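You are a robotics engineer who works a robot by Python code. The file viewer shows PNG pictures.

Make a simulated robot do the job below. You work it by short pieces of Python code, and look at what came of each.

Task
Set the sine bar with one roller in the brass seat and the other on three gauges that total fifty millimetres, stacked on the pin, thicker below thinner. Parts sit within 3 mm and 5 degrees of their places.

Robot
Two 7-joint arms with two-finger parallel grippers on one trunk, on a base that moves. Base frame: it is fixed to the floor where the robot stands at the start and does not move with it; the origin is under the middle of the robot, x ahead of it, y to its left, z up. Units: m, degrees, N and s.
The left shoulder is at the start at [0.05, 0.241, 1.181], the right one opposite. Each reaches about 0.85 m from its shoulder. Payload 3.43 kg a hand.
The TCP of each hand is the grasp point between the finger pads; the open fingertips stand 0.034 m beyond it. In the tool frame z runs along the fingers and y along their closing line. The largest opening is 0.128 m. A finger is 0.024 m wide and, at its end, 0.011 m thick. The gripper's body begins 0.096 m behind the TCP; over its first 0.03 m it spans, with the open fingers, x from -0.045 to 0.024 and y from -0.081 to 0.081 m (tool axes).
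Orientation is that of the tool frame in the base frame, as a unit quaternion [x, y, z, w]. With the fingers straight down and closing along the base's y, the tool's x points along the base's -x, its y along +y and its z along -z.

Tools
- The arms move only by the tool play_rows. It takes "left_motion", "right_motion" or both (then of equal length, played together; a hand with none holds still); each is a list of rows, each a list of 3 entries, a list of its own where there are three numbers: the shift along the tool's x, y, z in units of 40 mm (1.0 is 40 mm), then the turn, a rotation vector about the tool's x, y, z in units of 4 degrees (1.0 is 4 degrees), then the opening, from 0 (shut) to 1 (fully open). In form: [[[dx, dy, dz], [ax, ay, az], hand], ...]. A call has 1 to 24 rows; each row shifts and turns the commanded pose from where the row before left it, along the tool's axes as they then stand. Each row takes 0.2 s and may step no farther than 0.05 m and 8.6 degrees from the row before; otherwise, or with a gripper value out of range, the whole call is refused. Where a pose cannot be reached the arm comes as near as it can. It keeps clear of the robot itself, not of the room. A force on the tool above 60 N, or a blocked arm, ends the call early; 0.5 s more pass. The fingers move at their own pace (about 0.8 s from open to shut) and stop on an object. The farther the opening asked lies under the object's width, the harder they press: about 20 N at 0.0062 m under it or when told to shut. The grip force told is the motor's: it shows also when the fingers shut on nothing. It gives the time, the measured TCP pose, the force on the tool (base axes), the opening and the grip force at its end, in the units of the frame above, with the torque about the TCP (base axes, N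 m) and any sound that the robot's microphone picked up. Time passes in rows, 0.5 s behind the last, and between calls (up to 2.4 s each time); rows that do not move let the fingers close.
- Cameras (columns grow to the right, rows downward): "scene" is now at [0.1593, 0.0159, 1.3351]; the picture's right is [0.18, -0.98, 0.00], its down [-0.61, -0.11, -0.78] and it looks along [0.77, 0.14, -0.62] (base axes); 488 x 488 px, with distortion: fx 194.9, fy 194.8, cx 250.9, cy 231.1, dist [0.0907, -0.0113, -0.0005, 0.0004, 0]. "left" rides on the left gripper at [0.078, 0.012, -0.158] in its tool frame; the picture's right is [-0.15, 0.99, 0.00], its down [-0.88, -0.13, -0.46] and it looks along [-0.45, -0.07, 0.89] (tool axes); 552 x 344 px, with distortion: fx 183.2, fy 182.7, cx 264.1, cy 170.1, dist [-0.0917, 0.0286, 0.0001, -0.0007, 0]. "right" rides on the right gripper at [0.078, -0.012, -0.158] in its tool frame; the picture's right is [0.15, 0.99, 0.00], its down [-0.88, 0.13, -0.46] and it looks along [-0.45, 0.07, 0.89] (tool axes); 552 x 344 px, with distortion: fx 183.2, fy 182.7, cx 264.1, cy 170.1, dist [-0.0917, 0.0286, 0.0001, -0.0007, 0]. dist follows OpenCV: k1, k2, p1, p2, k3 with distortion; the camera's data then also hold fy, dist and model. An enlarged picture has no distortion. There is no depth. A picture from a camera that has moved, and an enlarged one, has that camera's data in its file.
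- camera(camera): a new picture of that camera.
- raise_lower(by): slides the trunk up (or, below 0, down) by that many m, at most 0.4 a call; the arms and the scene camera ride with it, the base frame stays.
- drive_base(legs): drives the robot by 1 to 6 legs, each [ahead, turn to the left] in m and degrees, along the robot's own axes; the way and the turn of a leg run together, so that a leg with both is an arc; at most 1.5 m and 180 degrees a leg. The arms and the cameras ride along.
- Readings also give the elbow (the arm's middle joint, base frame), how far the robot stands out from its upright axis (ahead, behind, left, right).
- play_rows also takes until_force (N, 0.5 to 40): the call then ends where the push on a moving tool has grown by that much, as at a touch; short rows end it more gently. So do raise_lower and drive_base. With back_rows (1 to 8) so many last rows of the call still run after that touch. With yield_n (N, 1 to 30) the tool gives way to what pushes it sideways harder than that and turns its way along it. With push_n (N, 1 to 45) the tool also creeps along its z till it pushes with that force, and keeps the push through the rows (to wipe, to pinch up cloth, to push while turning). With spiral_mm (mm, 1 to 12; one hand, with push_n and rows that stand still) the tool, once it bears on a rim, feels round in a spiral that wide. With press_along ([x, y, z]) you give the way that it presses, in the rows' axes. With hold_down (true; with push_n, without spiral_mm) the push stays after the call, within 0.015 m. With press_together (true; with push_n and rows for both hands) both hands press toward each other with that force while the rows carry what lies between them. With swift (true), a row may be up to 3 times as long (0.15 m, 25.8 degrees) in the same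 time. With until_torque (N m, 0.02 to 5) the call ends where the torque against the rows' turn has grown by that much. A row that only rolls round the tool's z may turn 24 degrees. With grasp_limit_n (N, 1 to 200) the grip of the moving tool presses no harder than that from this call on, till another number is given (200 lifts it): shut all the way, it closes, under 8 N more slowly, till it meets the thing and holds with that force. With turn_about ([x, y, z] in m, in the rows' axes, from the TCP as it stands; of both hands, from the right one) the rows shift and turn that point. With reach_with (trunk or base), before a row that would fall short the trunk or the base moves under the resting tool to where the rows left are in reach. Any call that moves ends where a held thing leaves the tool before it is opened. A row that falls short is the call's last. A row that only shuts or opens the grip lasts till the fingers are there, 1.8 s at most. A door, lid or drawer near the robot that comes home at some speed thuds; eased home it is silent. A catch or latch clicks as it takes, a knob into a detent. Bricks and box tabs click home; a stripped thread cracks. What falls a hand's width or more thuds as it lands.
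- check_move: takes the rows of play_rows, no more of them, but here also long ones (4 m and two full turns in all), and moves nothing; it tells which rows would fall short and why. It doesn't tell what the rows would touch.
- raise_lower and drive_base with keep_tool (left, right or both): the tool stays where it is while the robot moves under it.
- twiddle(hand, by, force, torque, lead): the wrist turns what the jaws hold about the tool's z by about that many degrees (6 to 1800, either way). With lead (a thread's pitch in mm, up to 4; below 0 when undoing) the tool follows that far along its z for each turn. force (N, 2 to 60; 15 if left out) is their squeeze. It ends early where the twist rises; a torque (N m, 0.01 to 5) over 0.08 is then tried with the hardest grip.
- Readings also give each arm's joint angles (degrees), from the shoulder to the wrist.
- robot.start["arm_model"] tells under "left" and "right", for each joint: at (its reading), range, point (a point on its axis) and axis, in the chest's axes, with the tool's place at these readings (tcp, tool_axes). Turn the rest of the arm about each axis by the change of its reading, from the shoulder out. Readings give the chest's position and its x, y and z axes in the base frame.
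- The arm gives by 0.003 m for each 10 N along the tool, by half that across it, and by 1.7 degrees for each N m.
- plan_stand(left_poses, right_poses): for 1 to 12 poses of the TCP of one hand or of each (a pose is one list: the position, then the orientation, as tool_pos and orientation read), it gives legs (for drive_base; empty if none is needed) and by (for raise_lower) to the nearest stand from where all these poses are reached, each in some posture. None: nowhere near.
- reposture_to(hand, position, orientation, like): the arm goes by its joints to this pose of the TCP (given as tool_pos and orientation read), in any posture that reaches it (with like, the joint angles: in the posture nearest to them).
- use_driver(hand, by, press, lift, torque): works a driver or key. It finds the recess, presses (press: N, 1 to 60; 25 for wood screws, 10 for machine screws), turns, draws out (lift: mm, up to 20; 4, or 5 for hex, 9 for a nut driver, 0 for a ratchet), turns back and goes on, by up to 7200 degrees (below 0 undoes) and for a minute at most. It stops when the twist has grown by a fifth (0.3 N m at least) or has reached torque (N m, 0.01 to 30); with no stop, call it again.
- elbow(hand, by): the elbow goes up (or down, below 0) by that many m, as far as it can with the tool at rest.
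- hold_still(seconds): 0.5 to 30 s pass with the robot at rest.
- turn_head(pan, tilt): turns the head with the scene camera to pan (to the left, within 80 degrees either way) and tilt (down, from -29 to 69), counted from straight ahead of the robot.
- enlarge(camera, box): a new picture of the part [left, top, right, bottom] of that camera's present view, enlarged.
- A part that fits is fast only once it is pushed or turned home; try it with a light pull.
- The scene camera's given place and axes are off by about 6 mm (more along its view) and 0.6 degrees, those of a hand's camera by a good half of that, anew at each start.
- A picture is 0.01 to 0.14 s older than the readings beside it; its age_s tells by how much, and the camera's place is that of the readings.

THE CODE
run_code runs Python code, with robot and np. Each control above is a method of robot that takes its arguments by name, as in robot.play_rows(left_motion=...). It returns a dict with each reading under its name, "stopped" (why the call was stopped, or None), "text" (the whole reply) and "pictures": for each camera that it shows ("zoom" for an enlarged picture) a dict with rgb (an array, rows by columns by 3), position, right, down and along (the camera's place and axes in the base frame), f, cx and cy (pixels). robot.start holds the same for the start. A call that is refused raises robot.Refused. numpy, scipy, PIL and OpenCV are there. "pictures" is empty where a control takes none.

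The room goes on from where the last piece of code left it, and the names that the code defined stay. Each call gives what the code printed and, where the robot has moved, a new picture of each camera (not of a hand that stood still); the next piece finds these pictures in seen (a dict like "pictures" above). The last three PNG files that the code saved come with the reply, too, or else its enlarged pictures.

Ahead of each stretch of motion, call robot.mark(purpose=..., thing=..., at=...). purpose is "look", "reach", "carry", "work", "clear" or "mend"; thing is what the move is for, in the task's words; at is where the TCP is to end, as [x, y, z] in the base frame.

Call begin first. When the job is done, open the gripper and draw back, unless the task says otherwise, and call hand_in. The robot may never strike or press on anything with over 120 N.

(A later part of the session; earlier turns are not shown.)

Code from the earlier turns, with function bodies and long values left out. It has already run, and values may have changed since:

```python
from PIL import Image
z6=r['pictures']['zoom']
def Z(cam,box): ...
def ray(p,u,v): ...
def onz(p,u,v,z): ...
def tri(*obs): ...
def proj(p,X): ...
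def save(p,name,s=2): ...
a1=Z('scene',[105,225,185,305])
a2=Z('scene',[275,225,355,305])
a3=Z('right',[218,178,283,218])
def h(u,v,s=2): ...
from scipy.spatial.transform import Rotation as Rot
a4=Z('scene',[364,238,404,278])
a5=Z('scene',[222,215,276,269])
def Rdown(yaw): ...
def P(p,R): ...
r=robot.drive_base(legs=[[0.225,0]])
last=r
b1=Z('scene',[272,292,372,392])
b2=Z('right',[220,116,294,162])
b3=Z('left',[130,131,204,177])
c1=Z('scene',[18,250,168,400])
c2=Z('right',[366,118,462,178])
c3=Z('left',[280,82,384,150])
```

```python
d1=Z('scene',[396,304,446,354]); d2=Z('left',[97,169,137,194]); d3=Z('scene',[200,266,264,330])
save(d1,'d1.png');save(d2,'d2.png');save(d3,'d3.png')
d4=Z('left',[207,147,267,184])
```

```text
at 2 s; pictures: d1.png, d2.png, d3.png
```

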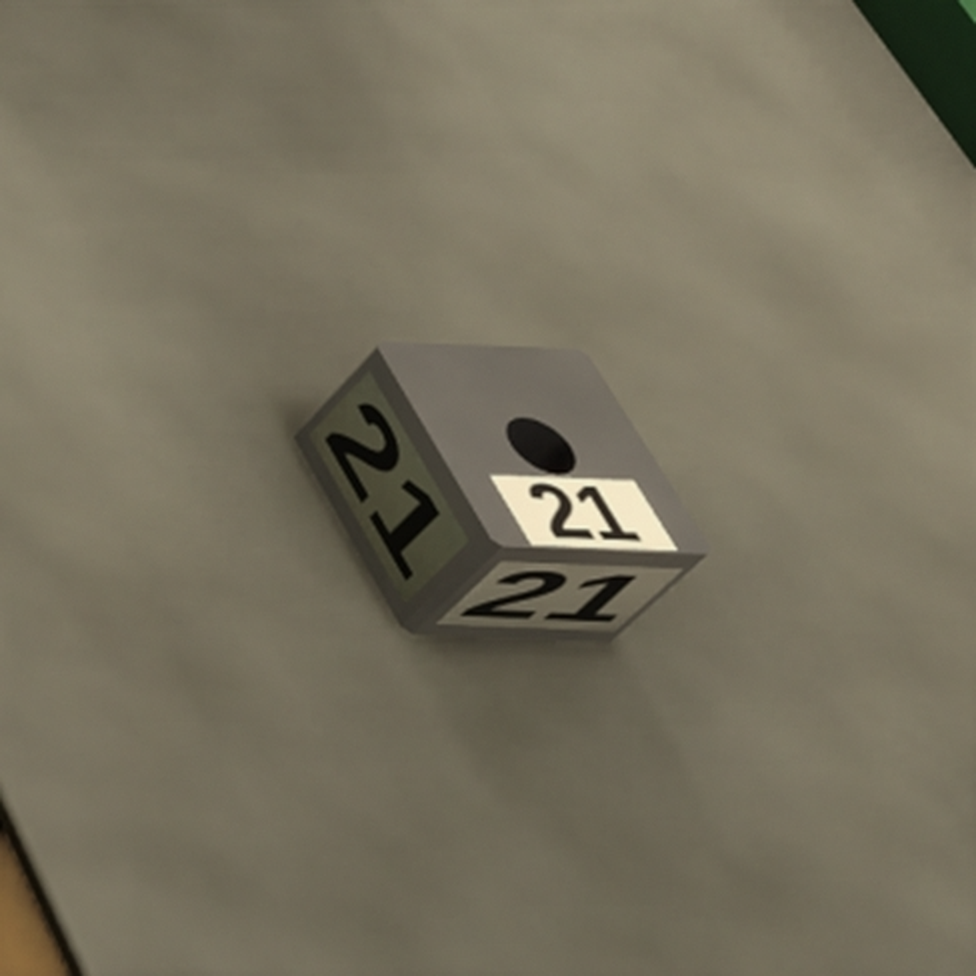

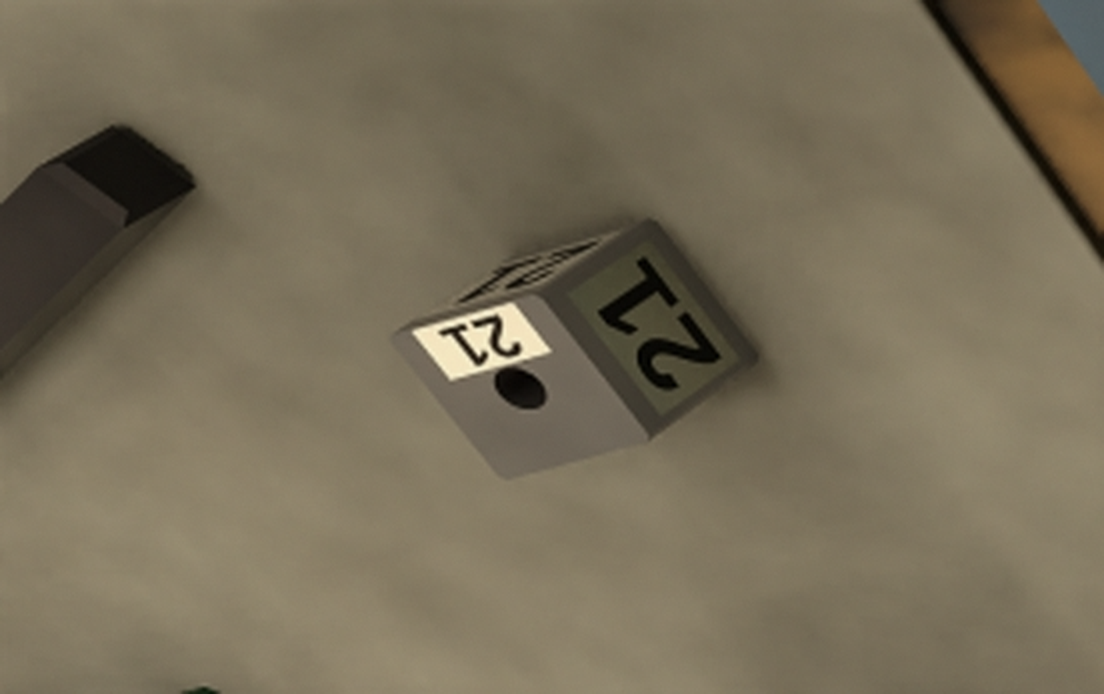

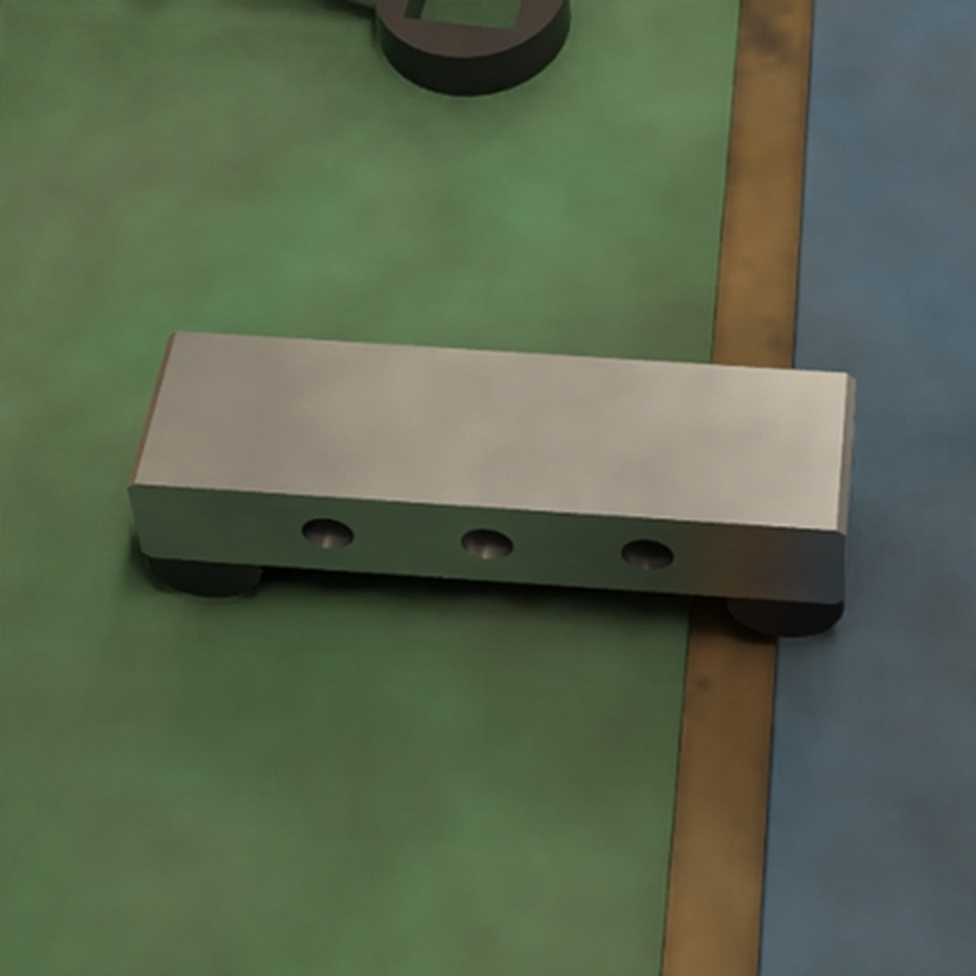

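```python
from scipy.optimize import least_squares
OBS=[]  # (cam, viewid, pic, name, u, v)
def add(cam,vid,p,s=2,**pts):
    for n,q in pts.items():
        u,v=h(*q,s=s); OBS.append((cam,vid,p,n,u,v))
add('scene',0,a2,b1=(133,322),b2=(157,528),b3=(790,552),b4=(710,341),pin=(684,316))
add('right',0,a3,b1=(886,557),b2=(899,272),b3=(134,261),b4=(160,547),pin=(243,550))
add('scene',0,a1,g16=(852,430),g13=(119,429),t1=(663,450),t2=(789,221),t3=(247,435))
add('scene',0,a4,g21=(524,401))
add('scene',0,a5,h1=(338,499),h2=(479,506),h3=(620,512),k1=(195,349),k2=(793,375),k3=(789,477),k4=(172,449))
add('left',0,z6,s=1,g16=(207.3,200.5),t1=(253,179),t2=(266,257))
add('scene',1,b1,b1=(99,269),b2=(122,596),b3=(859,637),b4=(747,300),pin=(736,356),pb=(679,455),s1=(213,325),s2=(341,331),s3=(372,527),s4=(234,519))
add('right',1,b2,b1=(927,545),b2=(952,191),b3=(150,175),b4=(173,532),pin=(266,436),pb=(297,359),s1=(810,482),s2=(662,479),s3=(667,268),s4=(819,271))
add('left',1,b3,b1=(961,446),b2=(813,144),b3=(177,325),b4=(357,608),pin=(257,527),pb=(376,440),s1=(821,421),s2=(704,455),s3=(609,283),s4=(729,247))
add('scene',1,c1,g16=(678,563),g13=(120,556),t1=(521,595),t2=(663,357),t3=(202,577),g9=(858,346),tp=(355,328))
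add('right',1,c2,g16=(329,258),g13=(992,247),t1=(513,214),t2=(396,495),t3=(892,222),t4=(750,502),g9=(143,522),tp=(847,482))
add('left',1,c3,g16=(222,343),g13=(908,125),t1=(364,252),t2=(405,544),t3=(761,139),t4=(774,447),g9=(199,633),tp=(675,428))
add('scene',1,d1,g21=(540,445)); add('left',1,d2,g21=(520,387))
add('scene',1,d3,h1=(327,533),h2=(487,544),h3=(647,555),k1=(177,332),k2=(847,373),k3=(837,531),k4=(135,484))
CAMS=['scene','left','right']
def corr(p,m,e=np.zeros(6)):
    Rm=np.array([p['right'],p['down'],p['along']]).T
    U,_,Vt=np.linalg.svd(Rm); Rm=U@Vt
    q=dict(p); q['position']=p['position']+Rm@m[:3]+e[:3]
    R2=Rot.from_rotvec(e[3:]).as_matrix()@Rm@Rot.from_rotvec(m[3:]).as_matrix()
    q['right'],q['down'],q['along']=R2.T
    return q
EXTRA=[]
def BA(verbose=True):
    global PT,MT,VE
    names=sorted({o[3] for o in OBS}); views=sorted({(o[0],o[1]) for o in OBS})
    X0=[]
    for n in names:
        ob=[(o[2],o[4],o[5]) for o in OBS if o[3]==n]
        X0.append(tri(*ob)[0] if len(ob)>1 else onz(*ob[0],.88))
    def un(x):
        M=dict(zip(CAMS,x[:18].reshape(3,6))); V=dict(zip(views,x[18:18+6*len(views)].reshape(-1,6))); X=dict(zip(names,x[18+6*len(views):].reshape(-1,3)))
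        return M,V,X
    def f(x):
        M,V,X=un(x); res=[]; cache={}
        for c,vid,p,n,u,v in OBS:
            if id(p) not in cache: cache[id(p)]=corr(p,M[c],V[(c,vid)])
            sg=max(0.5,p['f']*0.0004)
            res+=list((proj(cache[id(p)],X[n])-[u,v])/sg)
        for c in CAMS:
            k=1 if c=='scene' else .55
            res+=list(M[c][:3]/(k*np.array([.004,.004,.007])))+list(M[c][3:]/(k*np.radians(.45)))
        for v in views: res+=list(V[v][:3]/.0007)+list(V[v][3:]/np.radians(.06))
        for g in EXTRA: res+=list(g(M,V,X))
        return np.array(res)
    s=least_squares(f,np.r_[np.zeros(18+6*len(views)),np.ravel(X0)],x_scale=.001)
    MT,VE,PT=un(s.x); sd=un(np.sqrt(np.diag(np.linalg.inv(s.jac.T@s.jac))))
    rr=s.fun[:2*len(OBS)].reshape(-1,2)
    print('rms',rr.std(),'worst',[(OBS[i][0],OBS[i][1],OBS[i][3],rr[i].round(1)) for i in np.argsort(-np.abs(rr).max(1))[:3]])
    if verbose:
        for c in CAMS: print(c,MT[c][:3]*1000,np.degrees(MT[c][3:]),'sd',(sd[0][c][:3]*1000).round(1),np.degrees(sd[0][c][3:]).round(2))
        for n in names: print(n,PT[n],(sd[2][n]*1000).round(1))
        for v in views: print(v,(VE[v][:3]*1000).round(1),np.degrees(VE[v][3:]).round(2))
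def level(M,V,X):
    return [(X[a][2]-X[b][2])/.0002 for a,b in [('b1','b2'),('b1','b3'),('b1','b4'),('t1','t2'),('t1','t3'),('t1','t4')]]+[(X['g21'][2]-X['g16'][2]-.005)/.0003,(X['g16'][2]-X['g13'][2]-.003)/.0003,(X['g16'][2]-X['g9'][2]-.007)/.0003]+list((X['pin']-X['pb'])[:2]/.0003)
EXTRA.append(level)
BA()
```

```text
rms 0.45743214859551856 worst [('left', 1, 's3', array([-0.3, -2.1])), ('left', 1, 's1', array([0.1, 1.5])), ('right', 1, 'pin', array([ 1.5, -0.2]))]
scene [-3.9561  0.8325 -0.3477] [-0.0806 -0.3486  0.1925] sd [1.6 2.  2.5] [0.14 0.12 0.1 ]
left [ 0.5514  0.3638 -3.8043] [ 0.0293 -0.0925 -0.0677] sd [1.7 1.7 2.6] [0.14 0.11 0.13]
right [-1.7875 -0.2474  3.3831] [0.0896 0.1436 0.1417] sd [1.6 1.7 2.6] [0.13 0.1  0.12]
b1 [ 0.6331 -0.0049  0.8811] [2.3 1.8 2.8]
b2 [ 0.5619 -0.0139  0.8811] [2.2 1.7 2.8]
b3 [ 0.5809 -0.1646  0.8811] [2.2 1.9 2.8]
b4 [ 0.6522 -0.1555  0.8811] [2.3 2.  2.8]
g13 [0.5102 0.5205 0.8729] [2.3 2.5 2.8]
g16 [0.5405 0.3298 0.8759] [2.2 2.  2.8]
g21 [ 0.6745 -0.3096  0.881 ] [2.5 2.3 2.8]
g9 [0.6297 0.3189 0.8689] [2.3 2.  2.8]
h1 [0.6475 0.1476 0.8829] [2.4 1.8 3. ]
h2 [0.6503 0.1206 0.8828] [2.4 1.8 3. ]
h3 [0.6527 0.0937 0.8833] [2.4 1.8 3. ]
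k1 [0.6743 0.1819 0.8934] [2.4 1.9 3. ]
k2 [0.6862 0.0653 0.8938] [2.5 1.8 3. ]
k3 [0.6558 0.0622 0.8942] [2.4 1.8 2.9]
k4 [0.6444 0.1788 0.8935] [2.4 1.9 2.9]
pb [ 0.6133 -0.1343  0.8796] [2.3 1.9 2.8]
pin [ 0.6135 -0.1343  0.9242] [2.2 1.9 2.7]
s1 [ 0.6213 -0.0312  0.8862] [2.2 1.8 2.8]
s2 [ 0.6255 -0.0603  0.8851] [2.3 1.8 2.8]
s3 [ 0.5836 -0.0656  0.8849] [2.2 1.8 2.8]
s4 [ 0.5796 -0.0366  0.8859] [2.2 1.8 2.8]
t1 [0.52   0.3691 0.8829] [2.2 2.  2.8]
t2 [0.6054 0.3798 0.8829] [2.3 2.1 2.8]
t3 [0.5065 0.4763 0.8829] [2.3 2.3 2.8]
t4 [0.592  0.4871 0.8829] [2.4 2.4 2.8]
tp [0.5625 0.4287 0.9532] [2.2 2.2 2.7]
('left', 0) [-0.1  0.3  0.1] [0.02 0.   0.01]
('left', 1) [ 0.  -0.2  0.1] [-0.03  0.   -0.01]
('right', 0) [ 0.2 -0.1 -0.3] [ 0.01 -0.   -0.03]
('right', 1) [-0.1 -0.   0.2] [-0.    0.01  0.03]
('scene', 0) [ 0.1 -0.2  0.1] [0.   0.   0.01]
('scene', 1) [-0.1  0.3 -0.1] [ 0.    0.   -0.01]
at 2 s; pictures: none, as the robot has not moved
```

```python
def C(cam,p,vid=None): return corr(p,MT[cam],VE.get((cam,vid),np.zeros(6)))
import cv2
def ortho(p,c,z,half=.025,res=.0001,yaw=0):
    n=int(2*half/res); a=(np.arange(n)-n/2+.5)*res
    U,V=np.meshgrid(a,a); cy,sy=np.cos(np.radians(yaw)),np.sin(np.radians(yaw))
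    X=c[0]+(-V)*cy-(-U)*sy; Y=c[1]+(-V)*sy+(-U)*cy
    D=np.stack([X,Y,np.full_like(X,z)],-1)-p['position']
    zz=D@p['along']; u=p['cx']+p['f']*(D@p['right'])/zz; v=p['cy']+p['f']*(D@p['down'])/zz
    im=cv2.remap(p['rgb'],u.astype('f'),v.astype('f'),cv2.INTER_CUBIC)
    return im
def quad(p,pts,z,s=2):
    Q=np.array([onz(p,*h(*q,s=s),z) for q in pts])
    for i in range(4):
        d=Q[(i+1)%4]-Q[i]; print('  len %.1f ang %.1f'%(np.linalg.norm(d)*1000,(np.degrees(np.arctan2(d[1],d[0]))+45)%90-45),end='')
    print('  c',Q.mean(0))
quad(C('scene',d1,1),[(377,343),(582,350),(708,554),(497,546)],PT['g21'][2])
quad(C('left',c3,1),[(169,316),(253,286),(274,366),(194,398)],PT['g16'][2])
quad(C('left',c3,1),[(863,88),(954,66),(953,160),(863,184)],PT['g13'][2])
ims=[ortho(C('scene',d1,1),PT['g21'],PT['g21'][2],yaw=7.2),ortho(C('left',c3,1),PT['g16'],PT['g16'][2],yaw=7.2),ortho(C('left',c3,1),PT['g13'],PT['g13'][2],yaw=7.2)]
Image.fromarray(np.hstack(ims)).save('o.png')
seat=np.mean([PT['s%d'%i] for i in (1,2,3,4)],0); print(seat,np.linalg.norm((seat-PT['pb'])[:2]))
Image.fromarray(np.hstack([ortho(C('right',b2,1),seat,.883,yaw=7.2),ortho(C('right',b2,1),PT['pin'],PT['pin'][2],yaw=7.2)])).save('o2.png')
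Image.fromarray(ortho(C('left',c3,1),[.55,.425],.878,half=.125,res=.00025,yaw=7.2)).save('o3.png')
```

```text
len 23.3 ang 8.0  len 23.8 ang 6.9  len 23.0 ang 7.9  len 23.8 ang 7.7  c [ 0.6743 -0.3094  0.881 ]
  len 24.7 ang 11.1  len 23.7 ang 12.2  len 24.3 ang 13.8  len 24.9 ang 13.2  c [0.5401 0.33   0.8759]
  len 23.9 ang 4.8  len 24.5 ang 6.8  len 24.2 ang 6.6  len 25.2 ang 6.1  c [0.51   0.5205 0.8729]
[ 0.6025 -0.0484  0.8855] 0.08655863790977143
at 2 s; pictures: o.png, o2.png, o3.png
```

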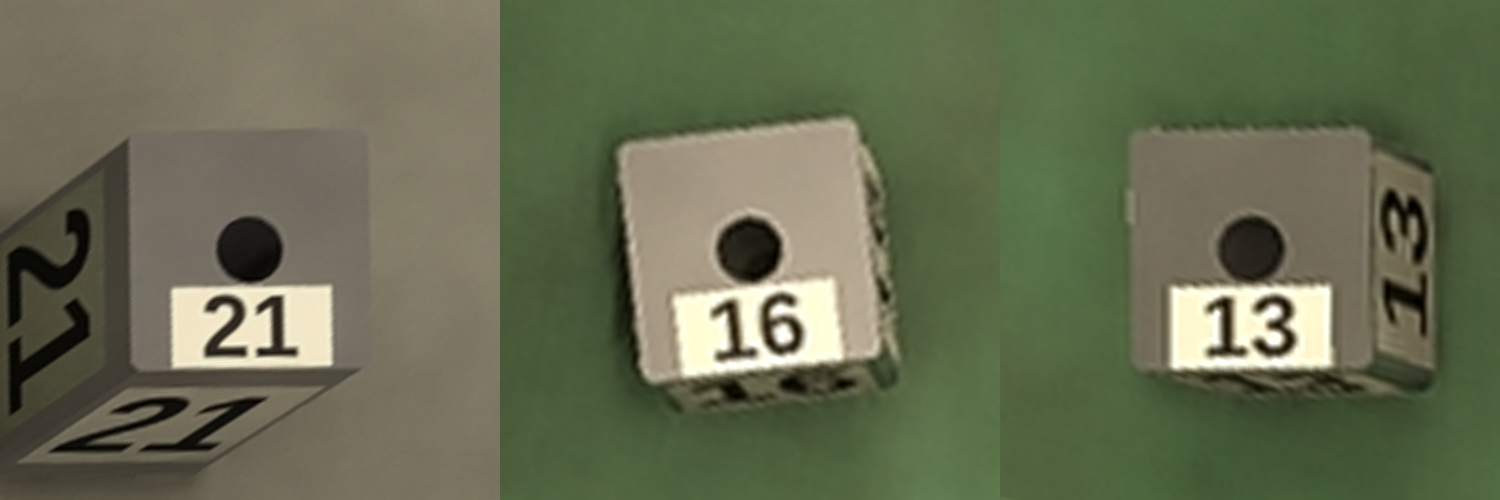

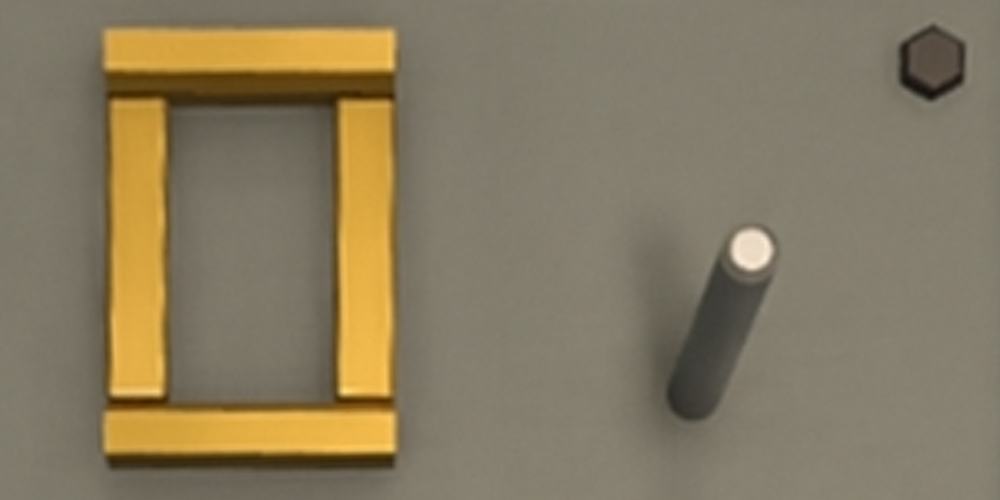

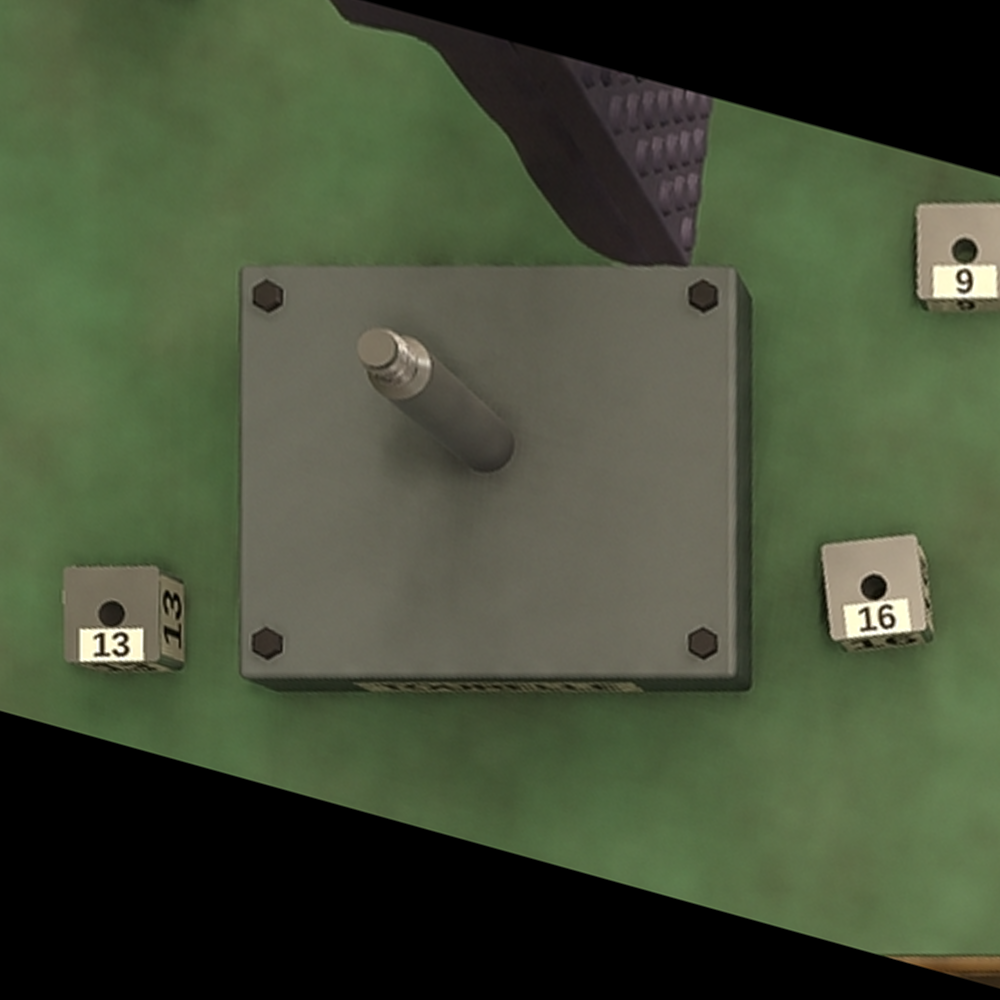

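```python
from scipy.spatial.transform import Slerp
YAW=7.2
def pose(hand,r=None):
    r=r or last
    return np.array(r[hand+'_tool_pos']),Rot.from_quat(r[hand+'_orientation'])
def torows(p0,R0,ps,Rs,gs):
    rows=[]
    for p,R,g in zip(ps,Rs,gs):
        d=R0.inv().apply(p-p0)/.04; a=np.degrees((R0.inv()*R).as_rotvec())/4
        rows.append([list(map(float,d)),list(map(float,a)),float(g)]); p0,R0=p,R
    return rows
def prof(n,ramp=.3):
    t=np.linspace(0,1,1001); v=np.minimum(1,np.minimum(t,1-t)/ramp)+.08; s=np.r_[0,np.cumsum((v[1:]+v[:-1])/2)]; s/=s[-1]
    return np.interp(np.arange(1,n+1)/n,t,s)
def curve(pts,rad=.04):
    pts=[np.array(p,float) for p in pts]; out=[pts[0]]
    for i in range(1,len(pts)-1):
        a,b,c=pts[i-1:i+2]; la=np.linalg.norm(a-b); lc=np.linalg.norm(c-b)
        A=b+(a-b)/la*min(rad,la*.5); Cc=b+(c-b)/lc*min(rad,lc*.5)
        out+=[(1-t)**2*A+2*t*(1-t)*b+t*t*Cc for t in np.linspace(0,1,20)]
    out.append(pts[-1]); out=np.array(out)
    s=np.r_[0,np.cumsum(np.linalg.norm(np.diff(out,axis=0),axis=1))]
    return out,s
def path(hand,pts,R1,g,n,start=None,rs=(0,1),rad=.04):
    p0,R0=start or pose(hand)
    c,s=curve([p0]+list(pts),rad); u=prof(n)
    ps=np.array([np.interp(u*s[-1],s,c[:,k]) for k in range(3)]).T
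    rv=(R0.inv()*R1).as_rotvec()
    Rs=[R0*Rot.from_rotvec(rv*np.clip((x-rs[0])/(rs[1]-rs[0]),0,1)) for x in u]
    rows=torows(p0,R0,ps,Rs,g if np.ndim(g) else [g]*n)
    print(hand,'len %.3f max step %.1f mm %.1f deg'%(s[-1],max(np.linalg.norm(r[0]) for r in rows)*40,max(np.linalg.norm(r[1]) for r in rows)*4))
    return rows
def show(r,hands=('left','right')):
    global last; last=r
    print('stopped',r['stopped'])
    for l in r['text'].split('\n'):
        if any(l.startswith(x) for x in ['stands','chest axes','head','robot x','trunk']): continue
        if any(l.startswith(x+'_') for x in ('left','right') if x not in hands): continue
        print(l)
def xy(n,z): return np.r_[PT[n][:2],z]
def chk(hand,poses,g=.4):
    p0,R0=pose(hand)
    print(robot.check_move(**{hand+'_motion':torows(p0,R0,[np.array(p) for p,_ in poses],[R for _,R in poses],[g]*len(poses))})['text'])
chk('right',[(xy('g21',.96),Rdown(YAW)),(xy('g21',.898),Rdown(YAW)),(xy('g21',.98),Rdown(YAW)),(xy('pin',.98),Rdown(YAW)),(xy('pin',.918),Rdown(YAW))])
chk('left',[(xy('g16',.96),Rdown(103)),(xy('g16',.898),Rdown(103)),(xy('g16',.98),Rdown(103)),(xy('pin',.98),Rdown(97)),(xy('pin',.93),Rdown(97)),(xy('pin',1.0),Rdown(97)),(xy('g13',1.02),Rdown(97)),(xy('g13',.896),Rdown(97))])
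```

```text
every row is in reach
left hand would fall short: row 4, 5, 6, 7 (row 4: joint 1, 2 at its end (1 is at the shoulder); short by 0.243 m and 3.0 degrees; another posture of the arm reaches the last pose; with reach_with the robot looks for a place from which the rows are in reach)
at 2 s; pictures: scene
```

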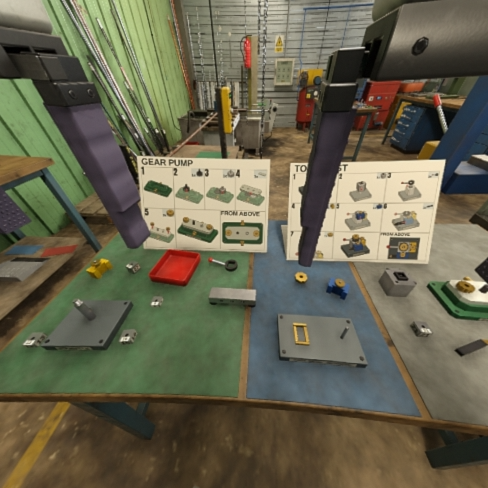

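```python
AM=robot.start['arm_model']
def fk(hand,q):
    m=AM[hand]; R=np.eye(3); t=np.zeros(3); pts=[]
    for i in range(7):
        a=np.array(m['axis'][i]); a=a/np.linalg.norm(a); p=np.array(m['point'][i]); pts.append(R@p+t)
        Ri=Rot.from_rotvec(a*np.radians(q[i]-m['at'][i])).as_matrix()
        t=t+R@(p-Ri@p); R=R@Ri
    c=np.array(last['chest position'])
    return R@np.array(m['tcp'])+t+c, Rot.from_matrix(R@np.array(m['tool_axes']).T), np.array(pts)+c
def ik(hand,p,R,q0,w=1e-4):
    lo,hi=np.array(AM[hand]['range']).T
    def f(q):
        a,b,_=fk(hand,q); return np.r_[(a-p)*10,(b*R.inv()).as_rotvec()*3,w*(q-q0)]
    s=least_squares(f,np.clip(q0,lo+1,hi-1),bounds=(lo,hi)); return s.x,np.linalg.norm(s.fun[:6])
for q0 in ([90,40,70,100,50,90,-20],[70,50,80,100,10,90,-20],[100,60,90,100,20,80,-20],[60,30,60,100,30,100,-20]):
    q0=np.array(q0,float); print(q0)
    for n,p,y in [('16h',xy('g16',1.0),103),('16',xy('g16',.898),103),('pin',xy('pin',.97),97),('13',xy('g13',.897),97),('bar',[.665,.122,.9],96)]:
        q,e=ik('left',np.array(p),Rdown(y),q0); print(' ',n,q.round(0),round(e,4),fk('left',q)[2][3])
```

```text
[ 90.  40.  70. 100.  50.  90. -20.]
  16h [ 81. -23.  69. 132.  85. 115. 172.] 0.7894 [0.5645 0.138  1.1434]
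  16 [132. -15. 147. 139.  97.  35. 172.] 0.3974 [0.511  0.1733 1.3697]
  pin [131. -23. 147. 137.  94.  78. 172.] 3.808 [0.503  0.1309 1.3592]
  13 [ 94.  -5. 102. 113.  91.  78. 168.] 0.0001 [0.5844 0.236  1.1959]
  bar [122. -23. 147. 124. 102.  57. 172.] 1.8463 [0.5296 0.1309 1.3184]
[ 70.  50.  80. 100.  10.  90. -20.]
  16h [ 81. -23.  69. 132.  85. 115. 172.] 0.7894 [0.5645 0.138  1.1434]
  16 [132. -15. 147. 139.  97.  35. 172.] 0.3974 [0.511  0.1733 1.3697]
  pin [-66. 147.  73. 122. -76.  57.   2.] 1.9507 [0.5236 0.3946 1.2855]
  13 [ 97.  -4. 105. 113.  89.  74. 168.] 0.0001 [0.583  0.2404 1.2146]
  bar [122. -23. 147. 124. 102.  57. 172.] 1.8463 [0.5296 0.1309 1.3184]
[100.  60.  90. 100.  20.  80. -20.]
  16h [ 81. -23.  69. 132.  85. 115. 172.] 0.7894 [0.5645 0.138  1.1434]
  16 [132. -15. 147. 139.  97.  35. 172.] 0.3974 [0.511  0.1733 1.3697]
  pin [170. 147. 119. 144. 164.  73. -15.] 3.4483 [0.2369 0.3959 0.9137]
  13 [107.  -1. 112. 113.  82.  64. 169.] 0.0001 [0.5736 0.2565 1.2622]
  bar [122. -23. 147. 124. 102.  57. 172.] 1.8463 [0.5296 0.1309 1.3184]
[ 60.  30.  60. 100.  30. 100. -20.]
  16h [ 81. -23.  69. 132.  85. 115. 172.] 0.7894 [0.5645 0.138  1.1434]
  16 [ 67. -23.  79. 134. 106. 115. 172.] 0.9229 [0.5464 0.1389 1.0723]
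  pin [ 84. -12. -78.  75. -99. 101.   3.] 0.0 [0.572  0.1586 1.152 ]
  13 [ 86.  -6.  96. 113.  96.  86. 169.] 0.0001 [0.5835 0.2297 1.1548]
  bar [122. -23. 147. 124. 102.  57. 172.] 1.8463 [0.5296 0.1309 1.3184]
at 2 s; pictures: none, as the robot has not moved
```

```python
for q0 in ([90,40,-90,100,-60,90,-20],[110,40,-80,100,-60,90,-20],[125,30,-70,100,-50,70,-20]):
    q0=np.array(q0,float); print(q0)
    for n,p,y in [('16hh',xy('g16',1.06),103),('16h',xy('g16',1.0),103),('16',xy('g16',.898),103),('pin',xy('pin',.97),97),('13',xy('g13',.897),97),('bar',[.665,.122,.9],96)]:
        q,e=ik('left',np.array(p),Rdown(y),q0); print(' ',n,q.round(0),round(e,4),fk('left',q)[2][3])
```

```text
[ 90.  40. -90. 100. -60.  90. -20.]
  16hh [104.  79. -80. 128. -73. 107. -25.] 0.0 [0.3494 0.5425 1.2028]
  16h [ 97.  82. -85. 132. -81.  98. -26.] 0.0 [0.3366 0.546  1.1901]
  16 [ 86.  82. -96. 132. -97.  83. -27.] 0.0 [0.3356 0.5463 1.1739]
  pin [100. -11. -96.  75. -78.  84.   2.] 0.0 [0.5702 0.1622 1.2309]
  13 [ 83. 105. -94. 113. -92.  80. -74.] 0.0 [0.2155 0.5468 1.1867]
  bar [ 91.  33. -99. 103. -91.  81. -14.] 0.0 [0.545  0.394  1.1815]
[110.  40. -80. 100. -60.  90. -20.]
  16hh [108.  79. -84. 128. -72. 106. -25.] 0.0 [0.3476 0.5426 1.2068]
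  16h [102.  82. -90. 132. -81.  98. -27.] 0.0 [0.3359 0.546  1.1934]
  16 [  90.   82. -101.  132.  -97.   82.  -27.] 0.0 [0.3362 0.5462 1.1772]
  pin [102. -11. -98.  75. -76.  83.   2.] 0.0 [0.5685 0.1612 1.2388]
  13 [ 89. 105. -98. 113. -93.  81. -74.] 0.0 [0.2141 0.5466 1.1788]
  bar [  93.   33. -102.  103.  -90.   80.  -14.] 0.0 [0.5456 0.3926 1.19  ]
[125.  30. -70. 100. -50.  70. -20.]
  16hh [112.  79. -89. 128. -72. 105. -26.] 0.0 [0.346  0.5426 1.2105]
  16h [106.  82. -94. 132. -81.  97. -27.] 0.0 [0.3353 0.546  1.1962]
  16 [  94.   82. -105.  132.  -97.   82.  -26.] 0.0 [0.3368 0.5461 1.1802]
  pin [ 109.  -13. -106.   75.  -66.   76.   -0.] 0.0 [0.5577 0.1537 1.2721]
  13 [ 89. 105. -98. 113. -93.  81. -74.] 0.0 [0.2141 0.5466 1.179 ]
  bar [ 101.   31. -112.  103.  -84.   72.  -14.] 0.0 [0.5469 0.3837 1.2253]
at 2 s; pictures: none, as the robot has not moved
```

```python
T=xy('g21',.945)
robot.mark(purpose='reach',thing='21 mm gauge',at=list(map(float,xy('g21',.898))))
rows=path('right',[xy('g21',1.0),T],Rdown(7.5),.05/.128,13)
show(robot.play_rows(right_motion=rows),['right']); print(T)
```

```text
right len 0.416 max step 44.3 mm 0.8 deg
stopped None
time: 5.0
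right_tool_pos: [0.6744, -0.3109, 0.9455]
right_orientation: [-0.064, 0.998, 0.0, 0.0]
right_wrist_force: [0.6, 0.2, 0.5]
right_wrist_torque: [0.02, -0.01, -0.01]
right_grip_width: 0.05
right_grasp_force: 0.0
right_joint angles: [96.2, 60.8, -97.8, 104.6, -87.7, 86.9, -143.8]
right_elbow: [0.4458, -0.5024, 1.1999]
right joints allow a turn about the tool's z of: [310.0, -20.0]
chest position: [0.2244, 0.0007, 1.181]
[ 0.6745 -0.3096  0.945 ]
at 5 s; pictures: scene, right
```

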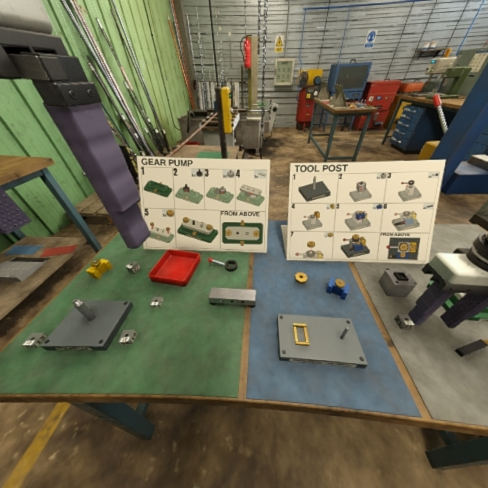

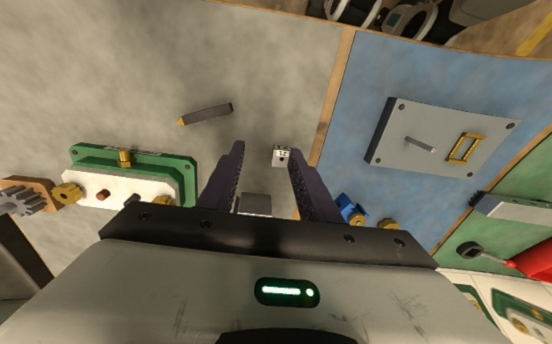

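```python
S2=dict(seen); r2=last
e1=Z('scene',[384,290,454,360]); e2=Z('right',[225,126,315,182]); e3=Z('right',[360,88,526,190])
save(e1,'e1.png');save(e2,'e2.png');save(e3,'e3.png')
```

```text
at 5 s; pictures: e1.png, e2.png, e3.png
```

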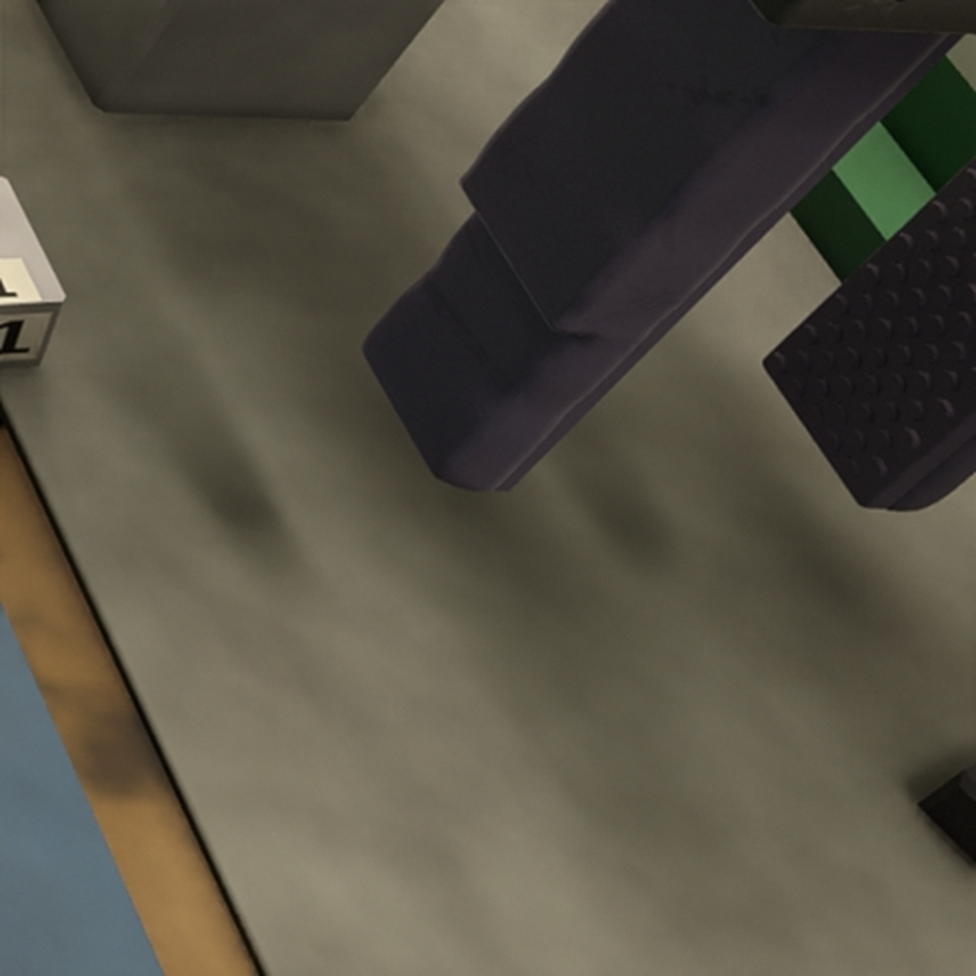

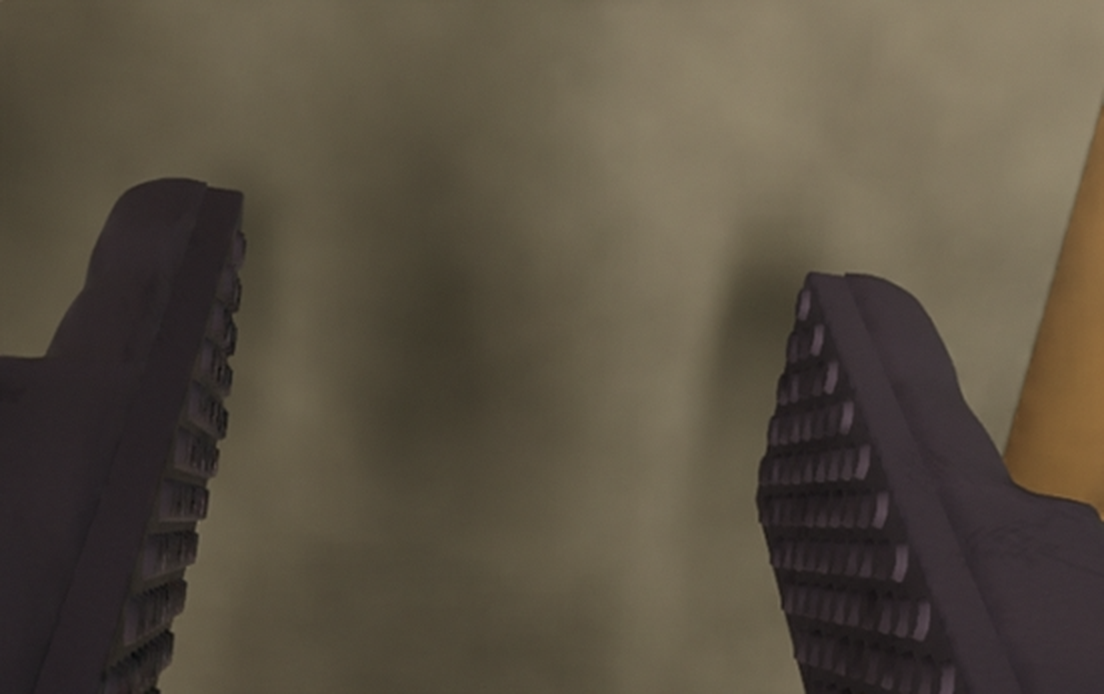

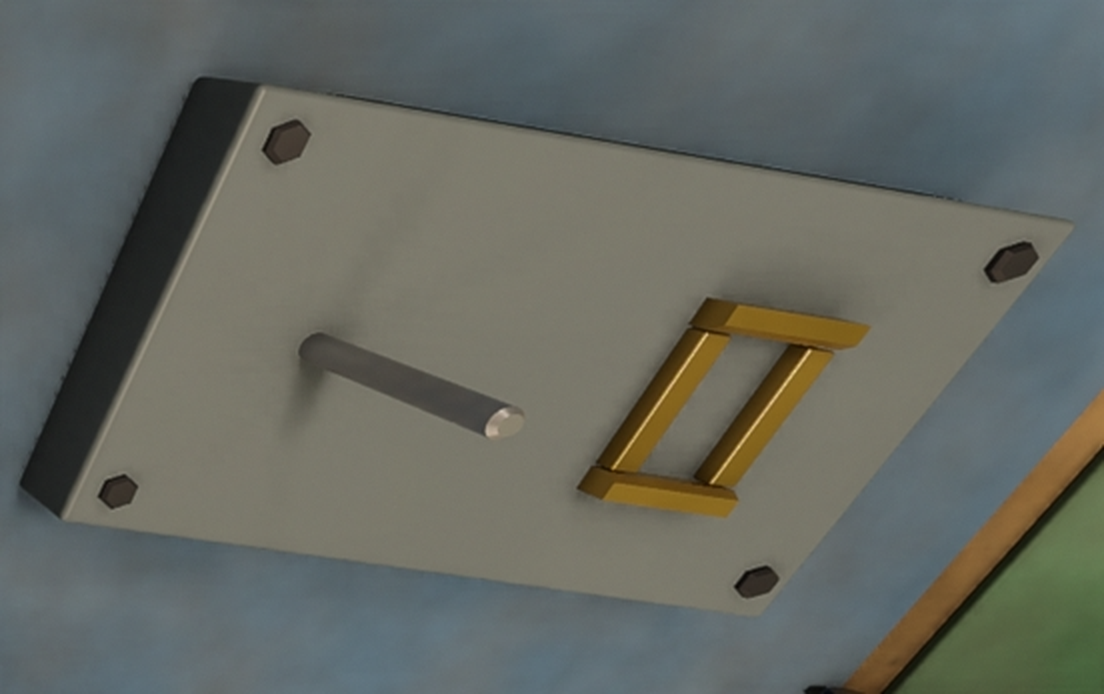

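```python
r=robot.camera(camera='scene'); print(r['text']); p=r['pictures']['scene']; save(p,'s.png')
f1=Z('scene',[352,282,402,332]); f2=Z('left',[108,168,152,196])
save(f1,'f1.png');save(f2,'f2.png')
```

```text
taken
at 5 s; pictures: s.png, f1.png, f2.png
```

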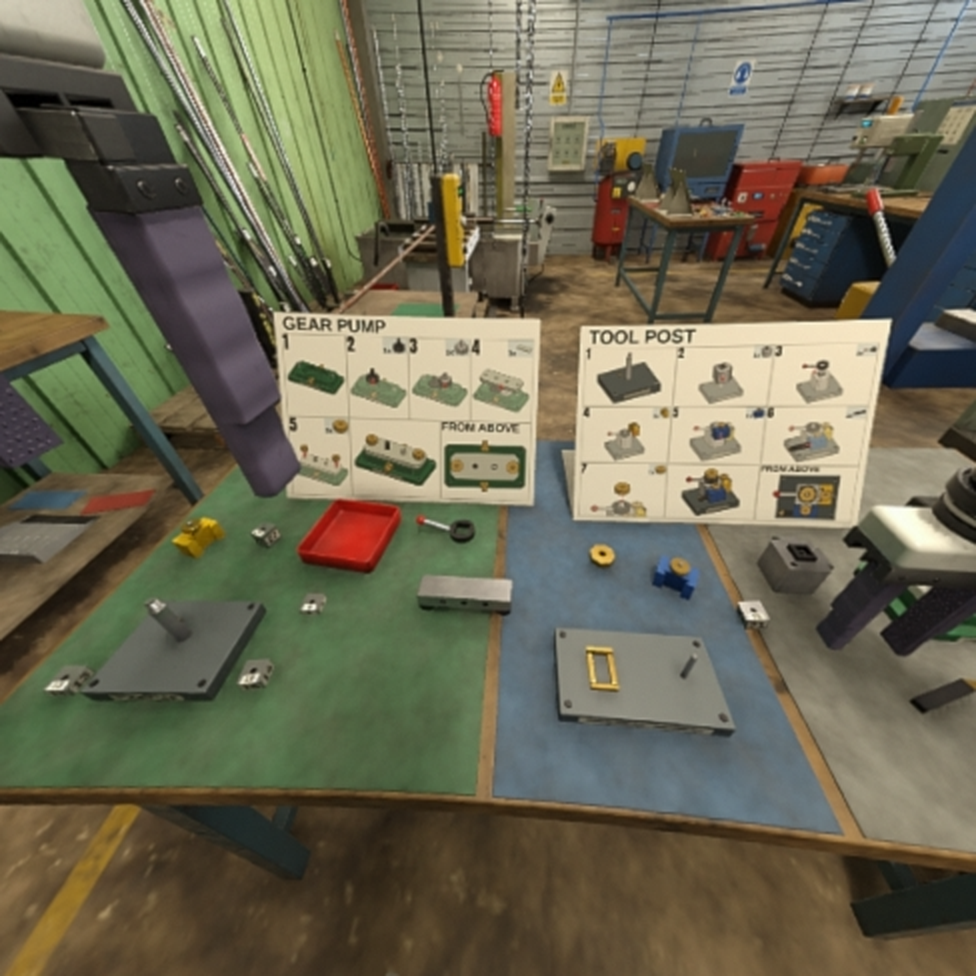

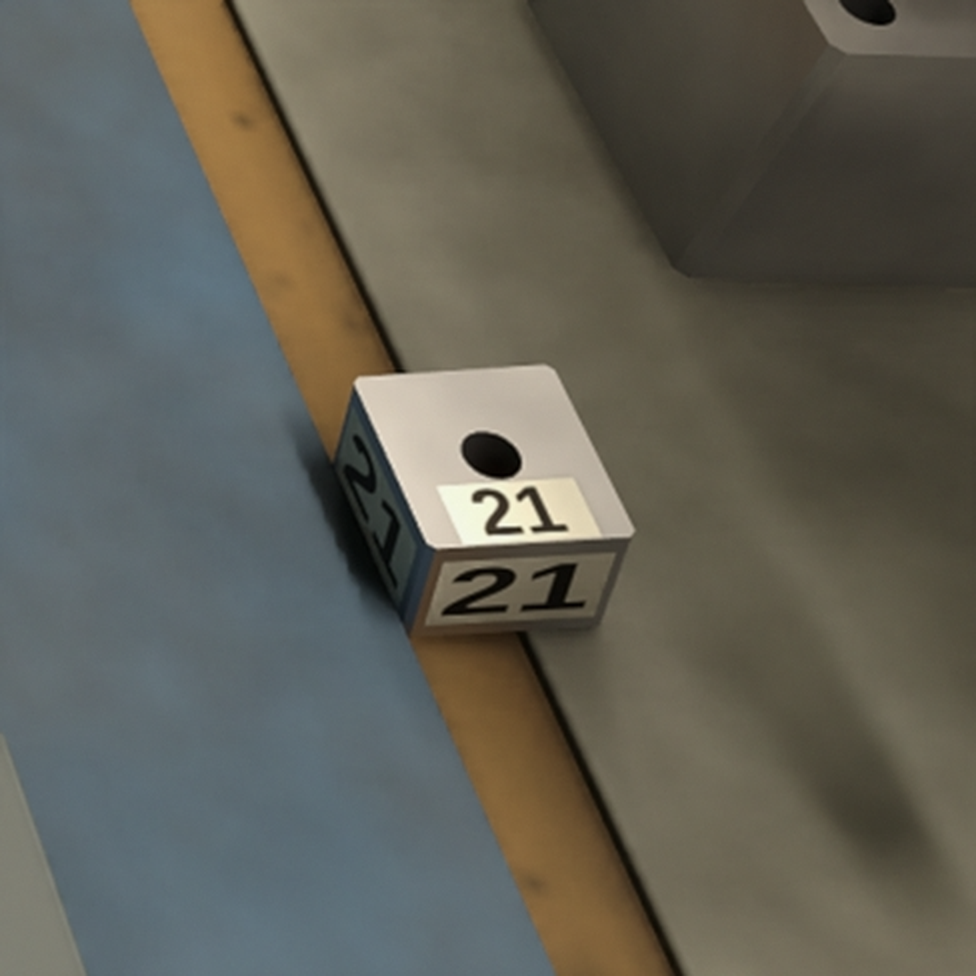

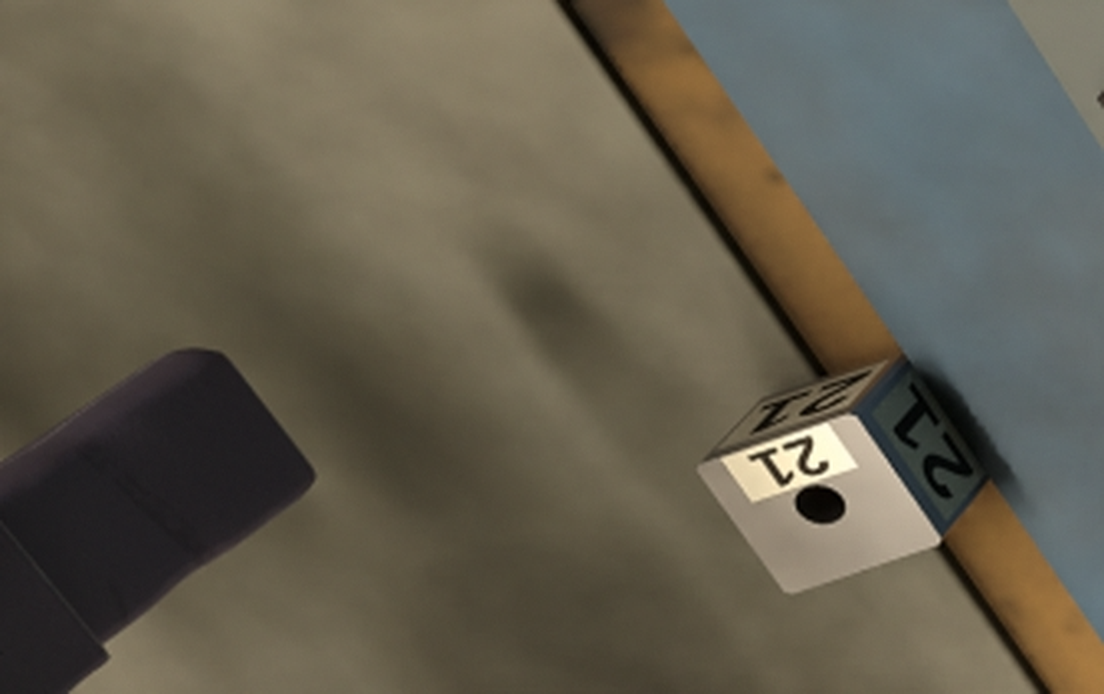

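```python
add('right',2,e3,b1=(759,582),b2=(1015,262),b3=(289,142),b4=(119,492),pin=(507,423),pb=(315,348))
add('scene',1,f1,g21b=(491,455)); add('left',1,f2,g21b=(820,504))
print(f1['position'],b1['position'],f2['position'],b3['position'])
# these two cameras have not moved since view 1
for p,q in((f1,b1),(f2,b3)):
    for k in('position','right','down','along'): p[k]=q[k]
EXTRA.append(lambda M,V,X:[(X['g21'][2]-X['g21b'][2])/.0003])
BA()
quad(C('scene',f1,1),[(353,378),(551,363),(637,537),(433,548)],PT['g21b'][2])
# fingertip corners in the tool frame
p0,R0=pose('right')
def intool(p,hand,r=None):
    p0,R0=pose(hand,r); q=dict(p); q['position']=R0.inv().apply(p['position']-p0)
    for k in('right','down','along'): q[k]=R0.inv().apply(p[k])
    return q
for pp in (e2,C('right',e2)):
    t=intool(pp,'right'); print(t['position'],onz(t,*h(243,191),.034),onz(t,*h(808,272),.034))
```

```text
[0.3844 0.0159 1.3352] [0.3843 0.0159 1.3351] [0.4397 0.2444 1.3916] [0.4395 0.2444 1.3915]
rms 0.5008711520696849 worst [('left', 1, 's3', array([-0.3, -2.1])), ('left', 1, 's1', array([0.1, 1.5])), ('right', 2, 'pb', array([-0.1, -1.5]))]
scene [-3.9559  0.7152 -0.2096] [-0.0482 -0.3039  0.1708] sd [1.6 1.9 2.5] [0.13 0.11 0.09]
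left [-0.1479  0.0986 -3.746 ] [-0.0423 -0.1173 -0.0616] sd [1.6 1.6 2.5] [0.13 0.09 0.12]
right [-1.4704  0.085   3.5107] [0.0905 0.0795 0.1471] sd [1.6 1.6 2.5] [0.1  0.07 0.11]
b1 [ 0.6327 -0.0053  0.8826] [1.9 1.6 2.4]
b2 [ 0.5616 -0.0142  0.8826] [1.9 1.6 2.4]
b3 [ 0.5806 -0.1645  0.8826] [1.9 1.6 2.4]
b4 [ 0.6518 -0.1556  0.8825] [1.9 1.6 2.4]
g13 [0.5102 0.5188 0.8741] [2.2 2.1 2.5]
g16 [0.5404 0.3286 0.8771] [2.  1.7 2.5]
g21 [ 0.6742 -0.3096  0.8821] [2.  1.8 2.5]
g21b [ 0.7087 -0.2303  0.8819] [2.  1.8 2.5]
g9 [0.6295 0.3177 0.8701] [2.1 1.7 2.5]
h1 [0.6471 0.1468 0.8842] [2.1 1.6 2.6]
h2 [0.6499 0.1199 0.8841] [2.1 1.6 2.6]
h3 [0.6523 0.0931 0.8846] [2.1 1.6 2.6]
k1 [0.6739 0.1811 0.8947] [2.1 1.7 2.7]
k2 [0.6857 0.0648 0.8951] [2.1 1.6 2.7]
k3 [0.6554 0.0617 0.8955] [2.1 1.6 2.6]
k4 [0.644  0.1779 0.8948] [2.1 1.7 2.6]
pb [ 0.6129 -0.1342  0.8814] [1.9 1.6 2.4]
pin [ 0.6131 -0.1343  0.9256] [1.9 1.6 2.4]
s1 [ 0.6208 -0.0315  0.8877] [1.9 1.6 2.5]
s2 [ 0.6251 -0.0605  0.8866] [1.9 1.6 2.5]
s3 [ 0.5833 -0.0657  0.8864] [1.9 1.6 2.5]
s4 [ 0.5793 -0.0369  0.8874] [1.9 1.6 2.5]
t1 [0.52   0.3678 0.884 ] [2.  1.8 2.5]
t2 [0.6052 0.3784 0.884 ] [2.1 1.8 2.5]
t3 [0.5065 0.4746 0.884 ] [2.1 2.  2.5]
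t4 [0.5918 0.4854 0.884 ] [2.2 2.  2.5]
tp [0.5623 0.4273 0.9542] [2.1 1.9 2.5]
('left', 0) [0.  0.3 0.1] [ 0.02 -0.01  0.01]
('left', 1) [-0.1 -0.3  0. ] [-0.03  0.   -0.01]
('right', 0) [ 0.3 -0.  -0.2] [ 0.02 -0.01 -0.03]
('right', 1) [-0.4 -0.1  0.3] [0.   0.02 0.05]
('right', 2) [ 0.2 -0.  -0.2] [-0.02  0.   -0.02]
('scene', 0) [ 0.3 -0.1  0. ] [ 0. -0.  0.]
('scene', 1) [-0.3  0.2 -0. ] [ 0.    0.01 -0.  ]
  len 26.5 ang 14.8  len 24.3 ang 7.1  len 26.0 ang 13.3  len 23.6 ang 8.2  c [ 0.7087 -0.2306  0.8819]
[ 0.079  -0.0096 -0.1596] [ 0.0131 -0.0212  0.034 ] [0.013  0.0311 0.034 ]
[ 0.0771 -0.0108 -0.1565] [ 0.0127 -0.0219  0.034 ] [0.0125 0.0295 0.034 ]
at 5 s; pictures: none, as the robot has not moved
```

```python
show(robot.hold_still(seconds=0.5),['right'])
f1b=Z('scene',[352,282,402,332]); f2b=Z('left',[108,168,152,196])
save(f1b,'f1.png');save(f2b,'f2.png')
print(e2['position'],e3['position'],S2['right']['position'])
```

```text
stopped None
time: 6.0
right_tool_pos: [0.6744, -0.3105, 0.9459]
right_orientation: [-0.064, 0.998, 0.001, 0.001]
right_wrist_force: [-0.4, -0.2, -0.7]
right_mean force: [-0.29, -0.03, -0.48]
right_wrist_torque: [-0.04, 0.0, 0.0]
right_grip_width: 0.05
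right_grasp_force: 0.0
right_joint angles: [96.3, 60.9, -97.8, 104.7, -87.6, 86.9, -143.7]
right_elbow: [0.4458, -0.5024, 1.1999]
chest position: [0.2244, 0.0007, 1.181]
[ 0.5973 -0.3305  1.1051] [ 0.5973 -0.3305  1.1051] [ 0.5973 -0.3307  1.1048]
at 6 s; pictures: scene, f1.png, f2.png
```

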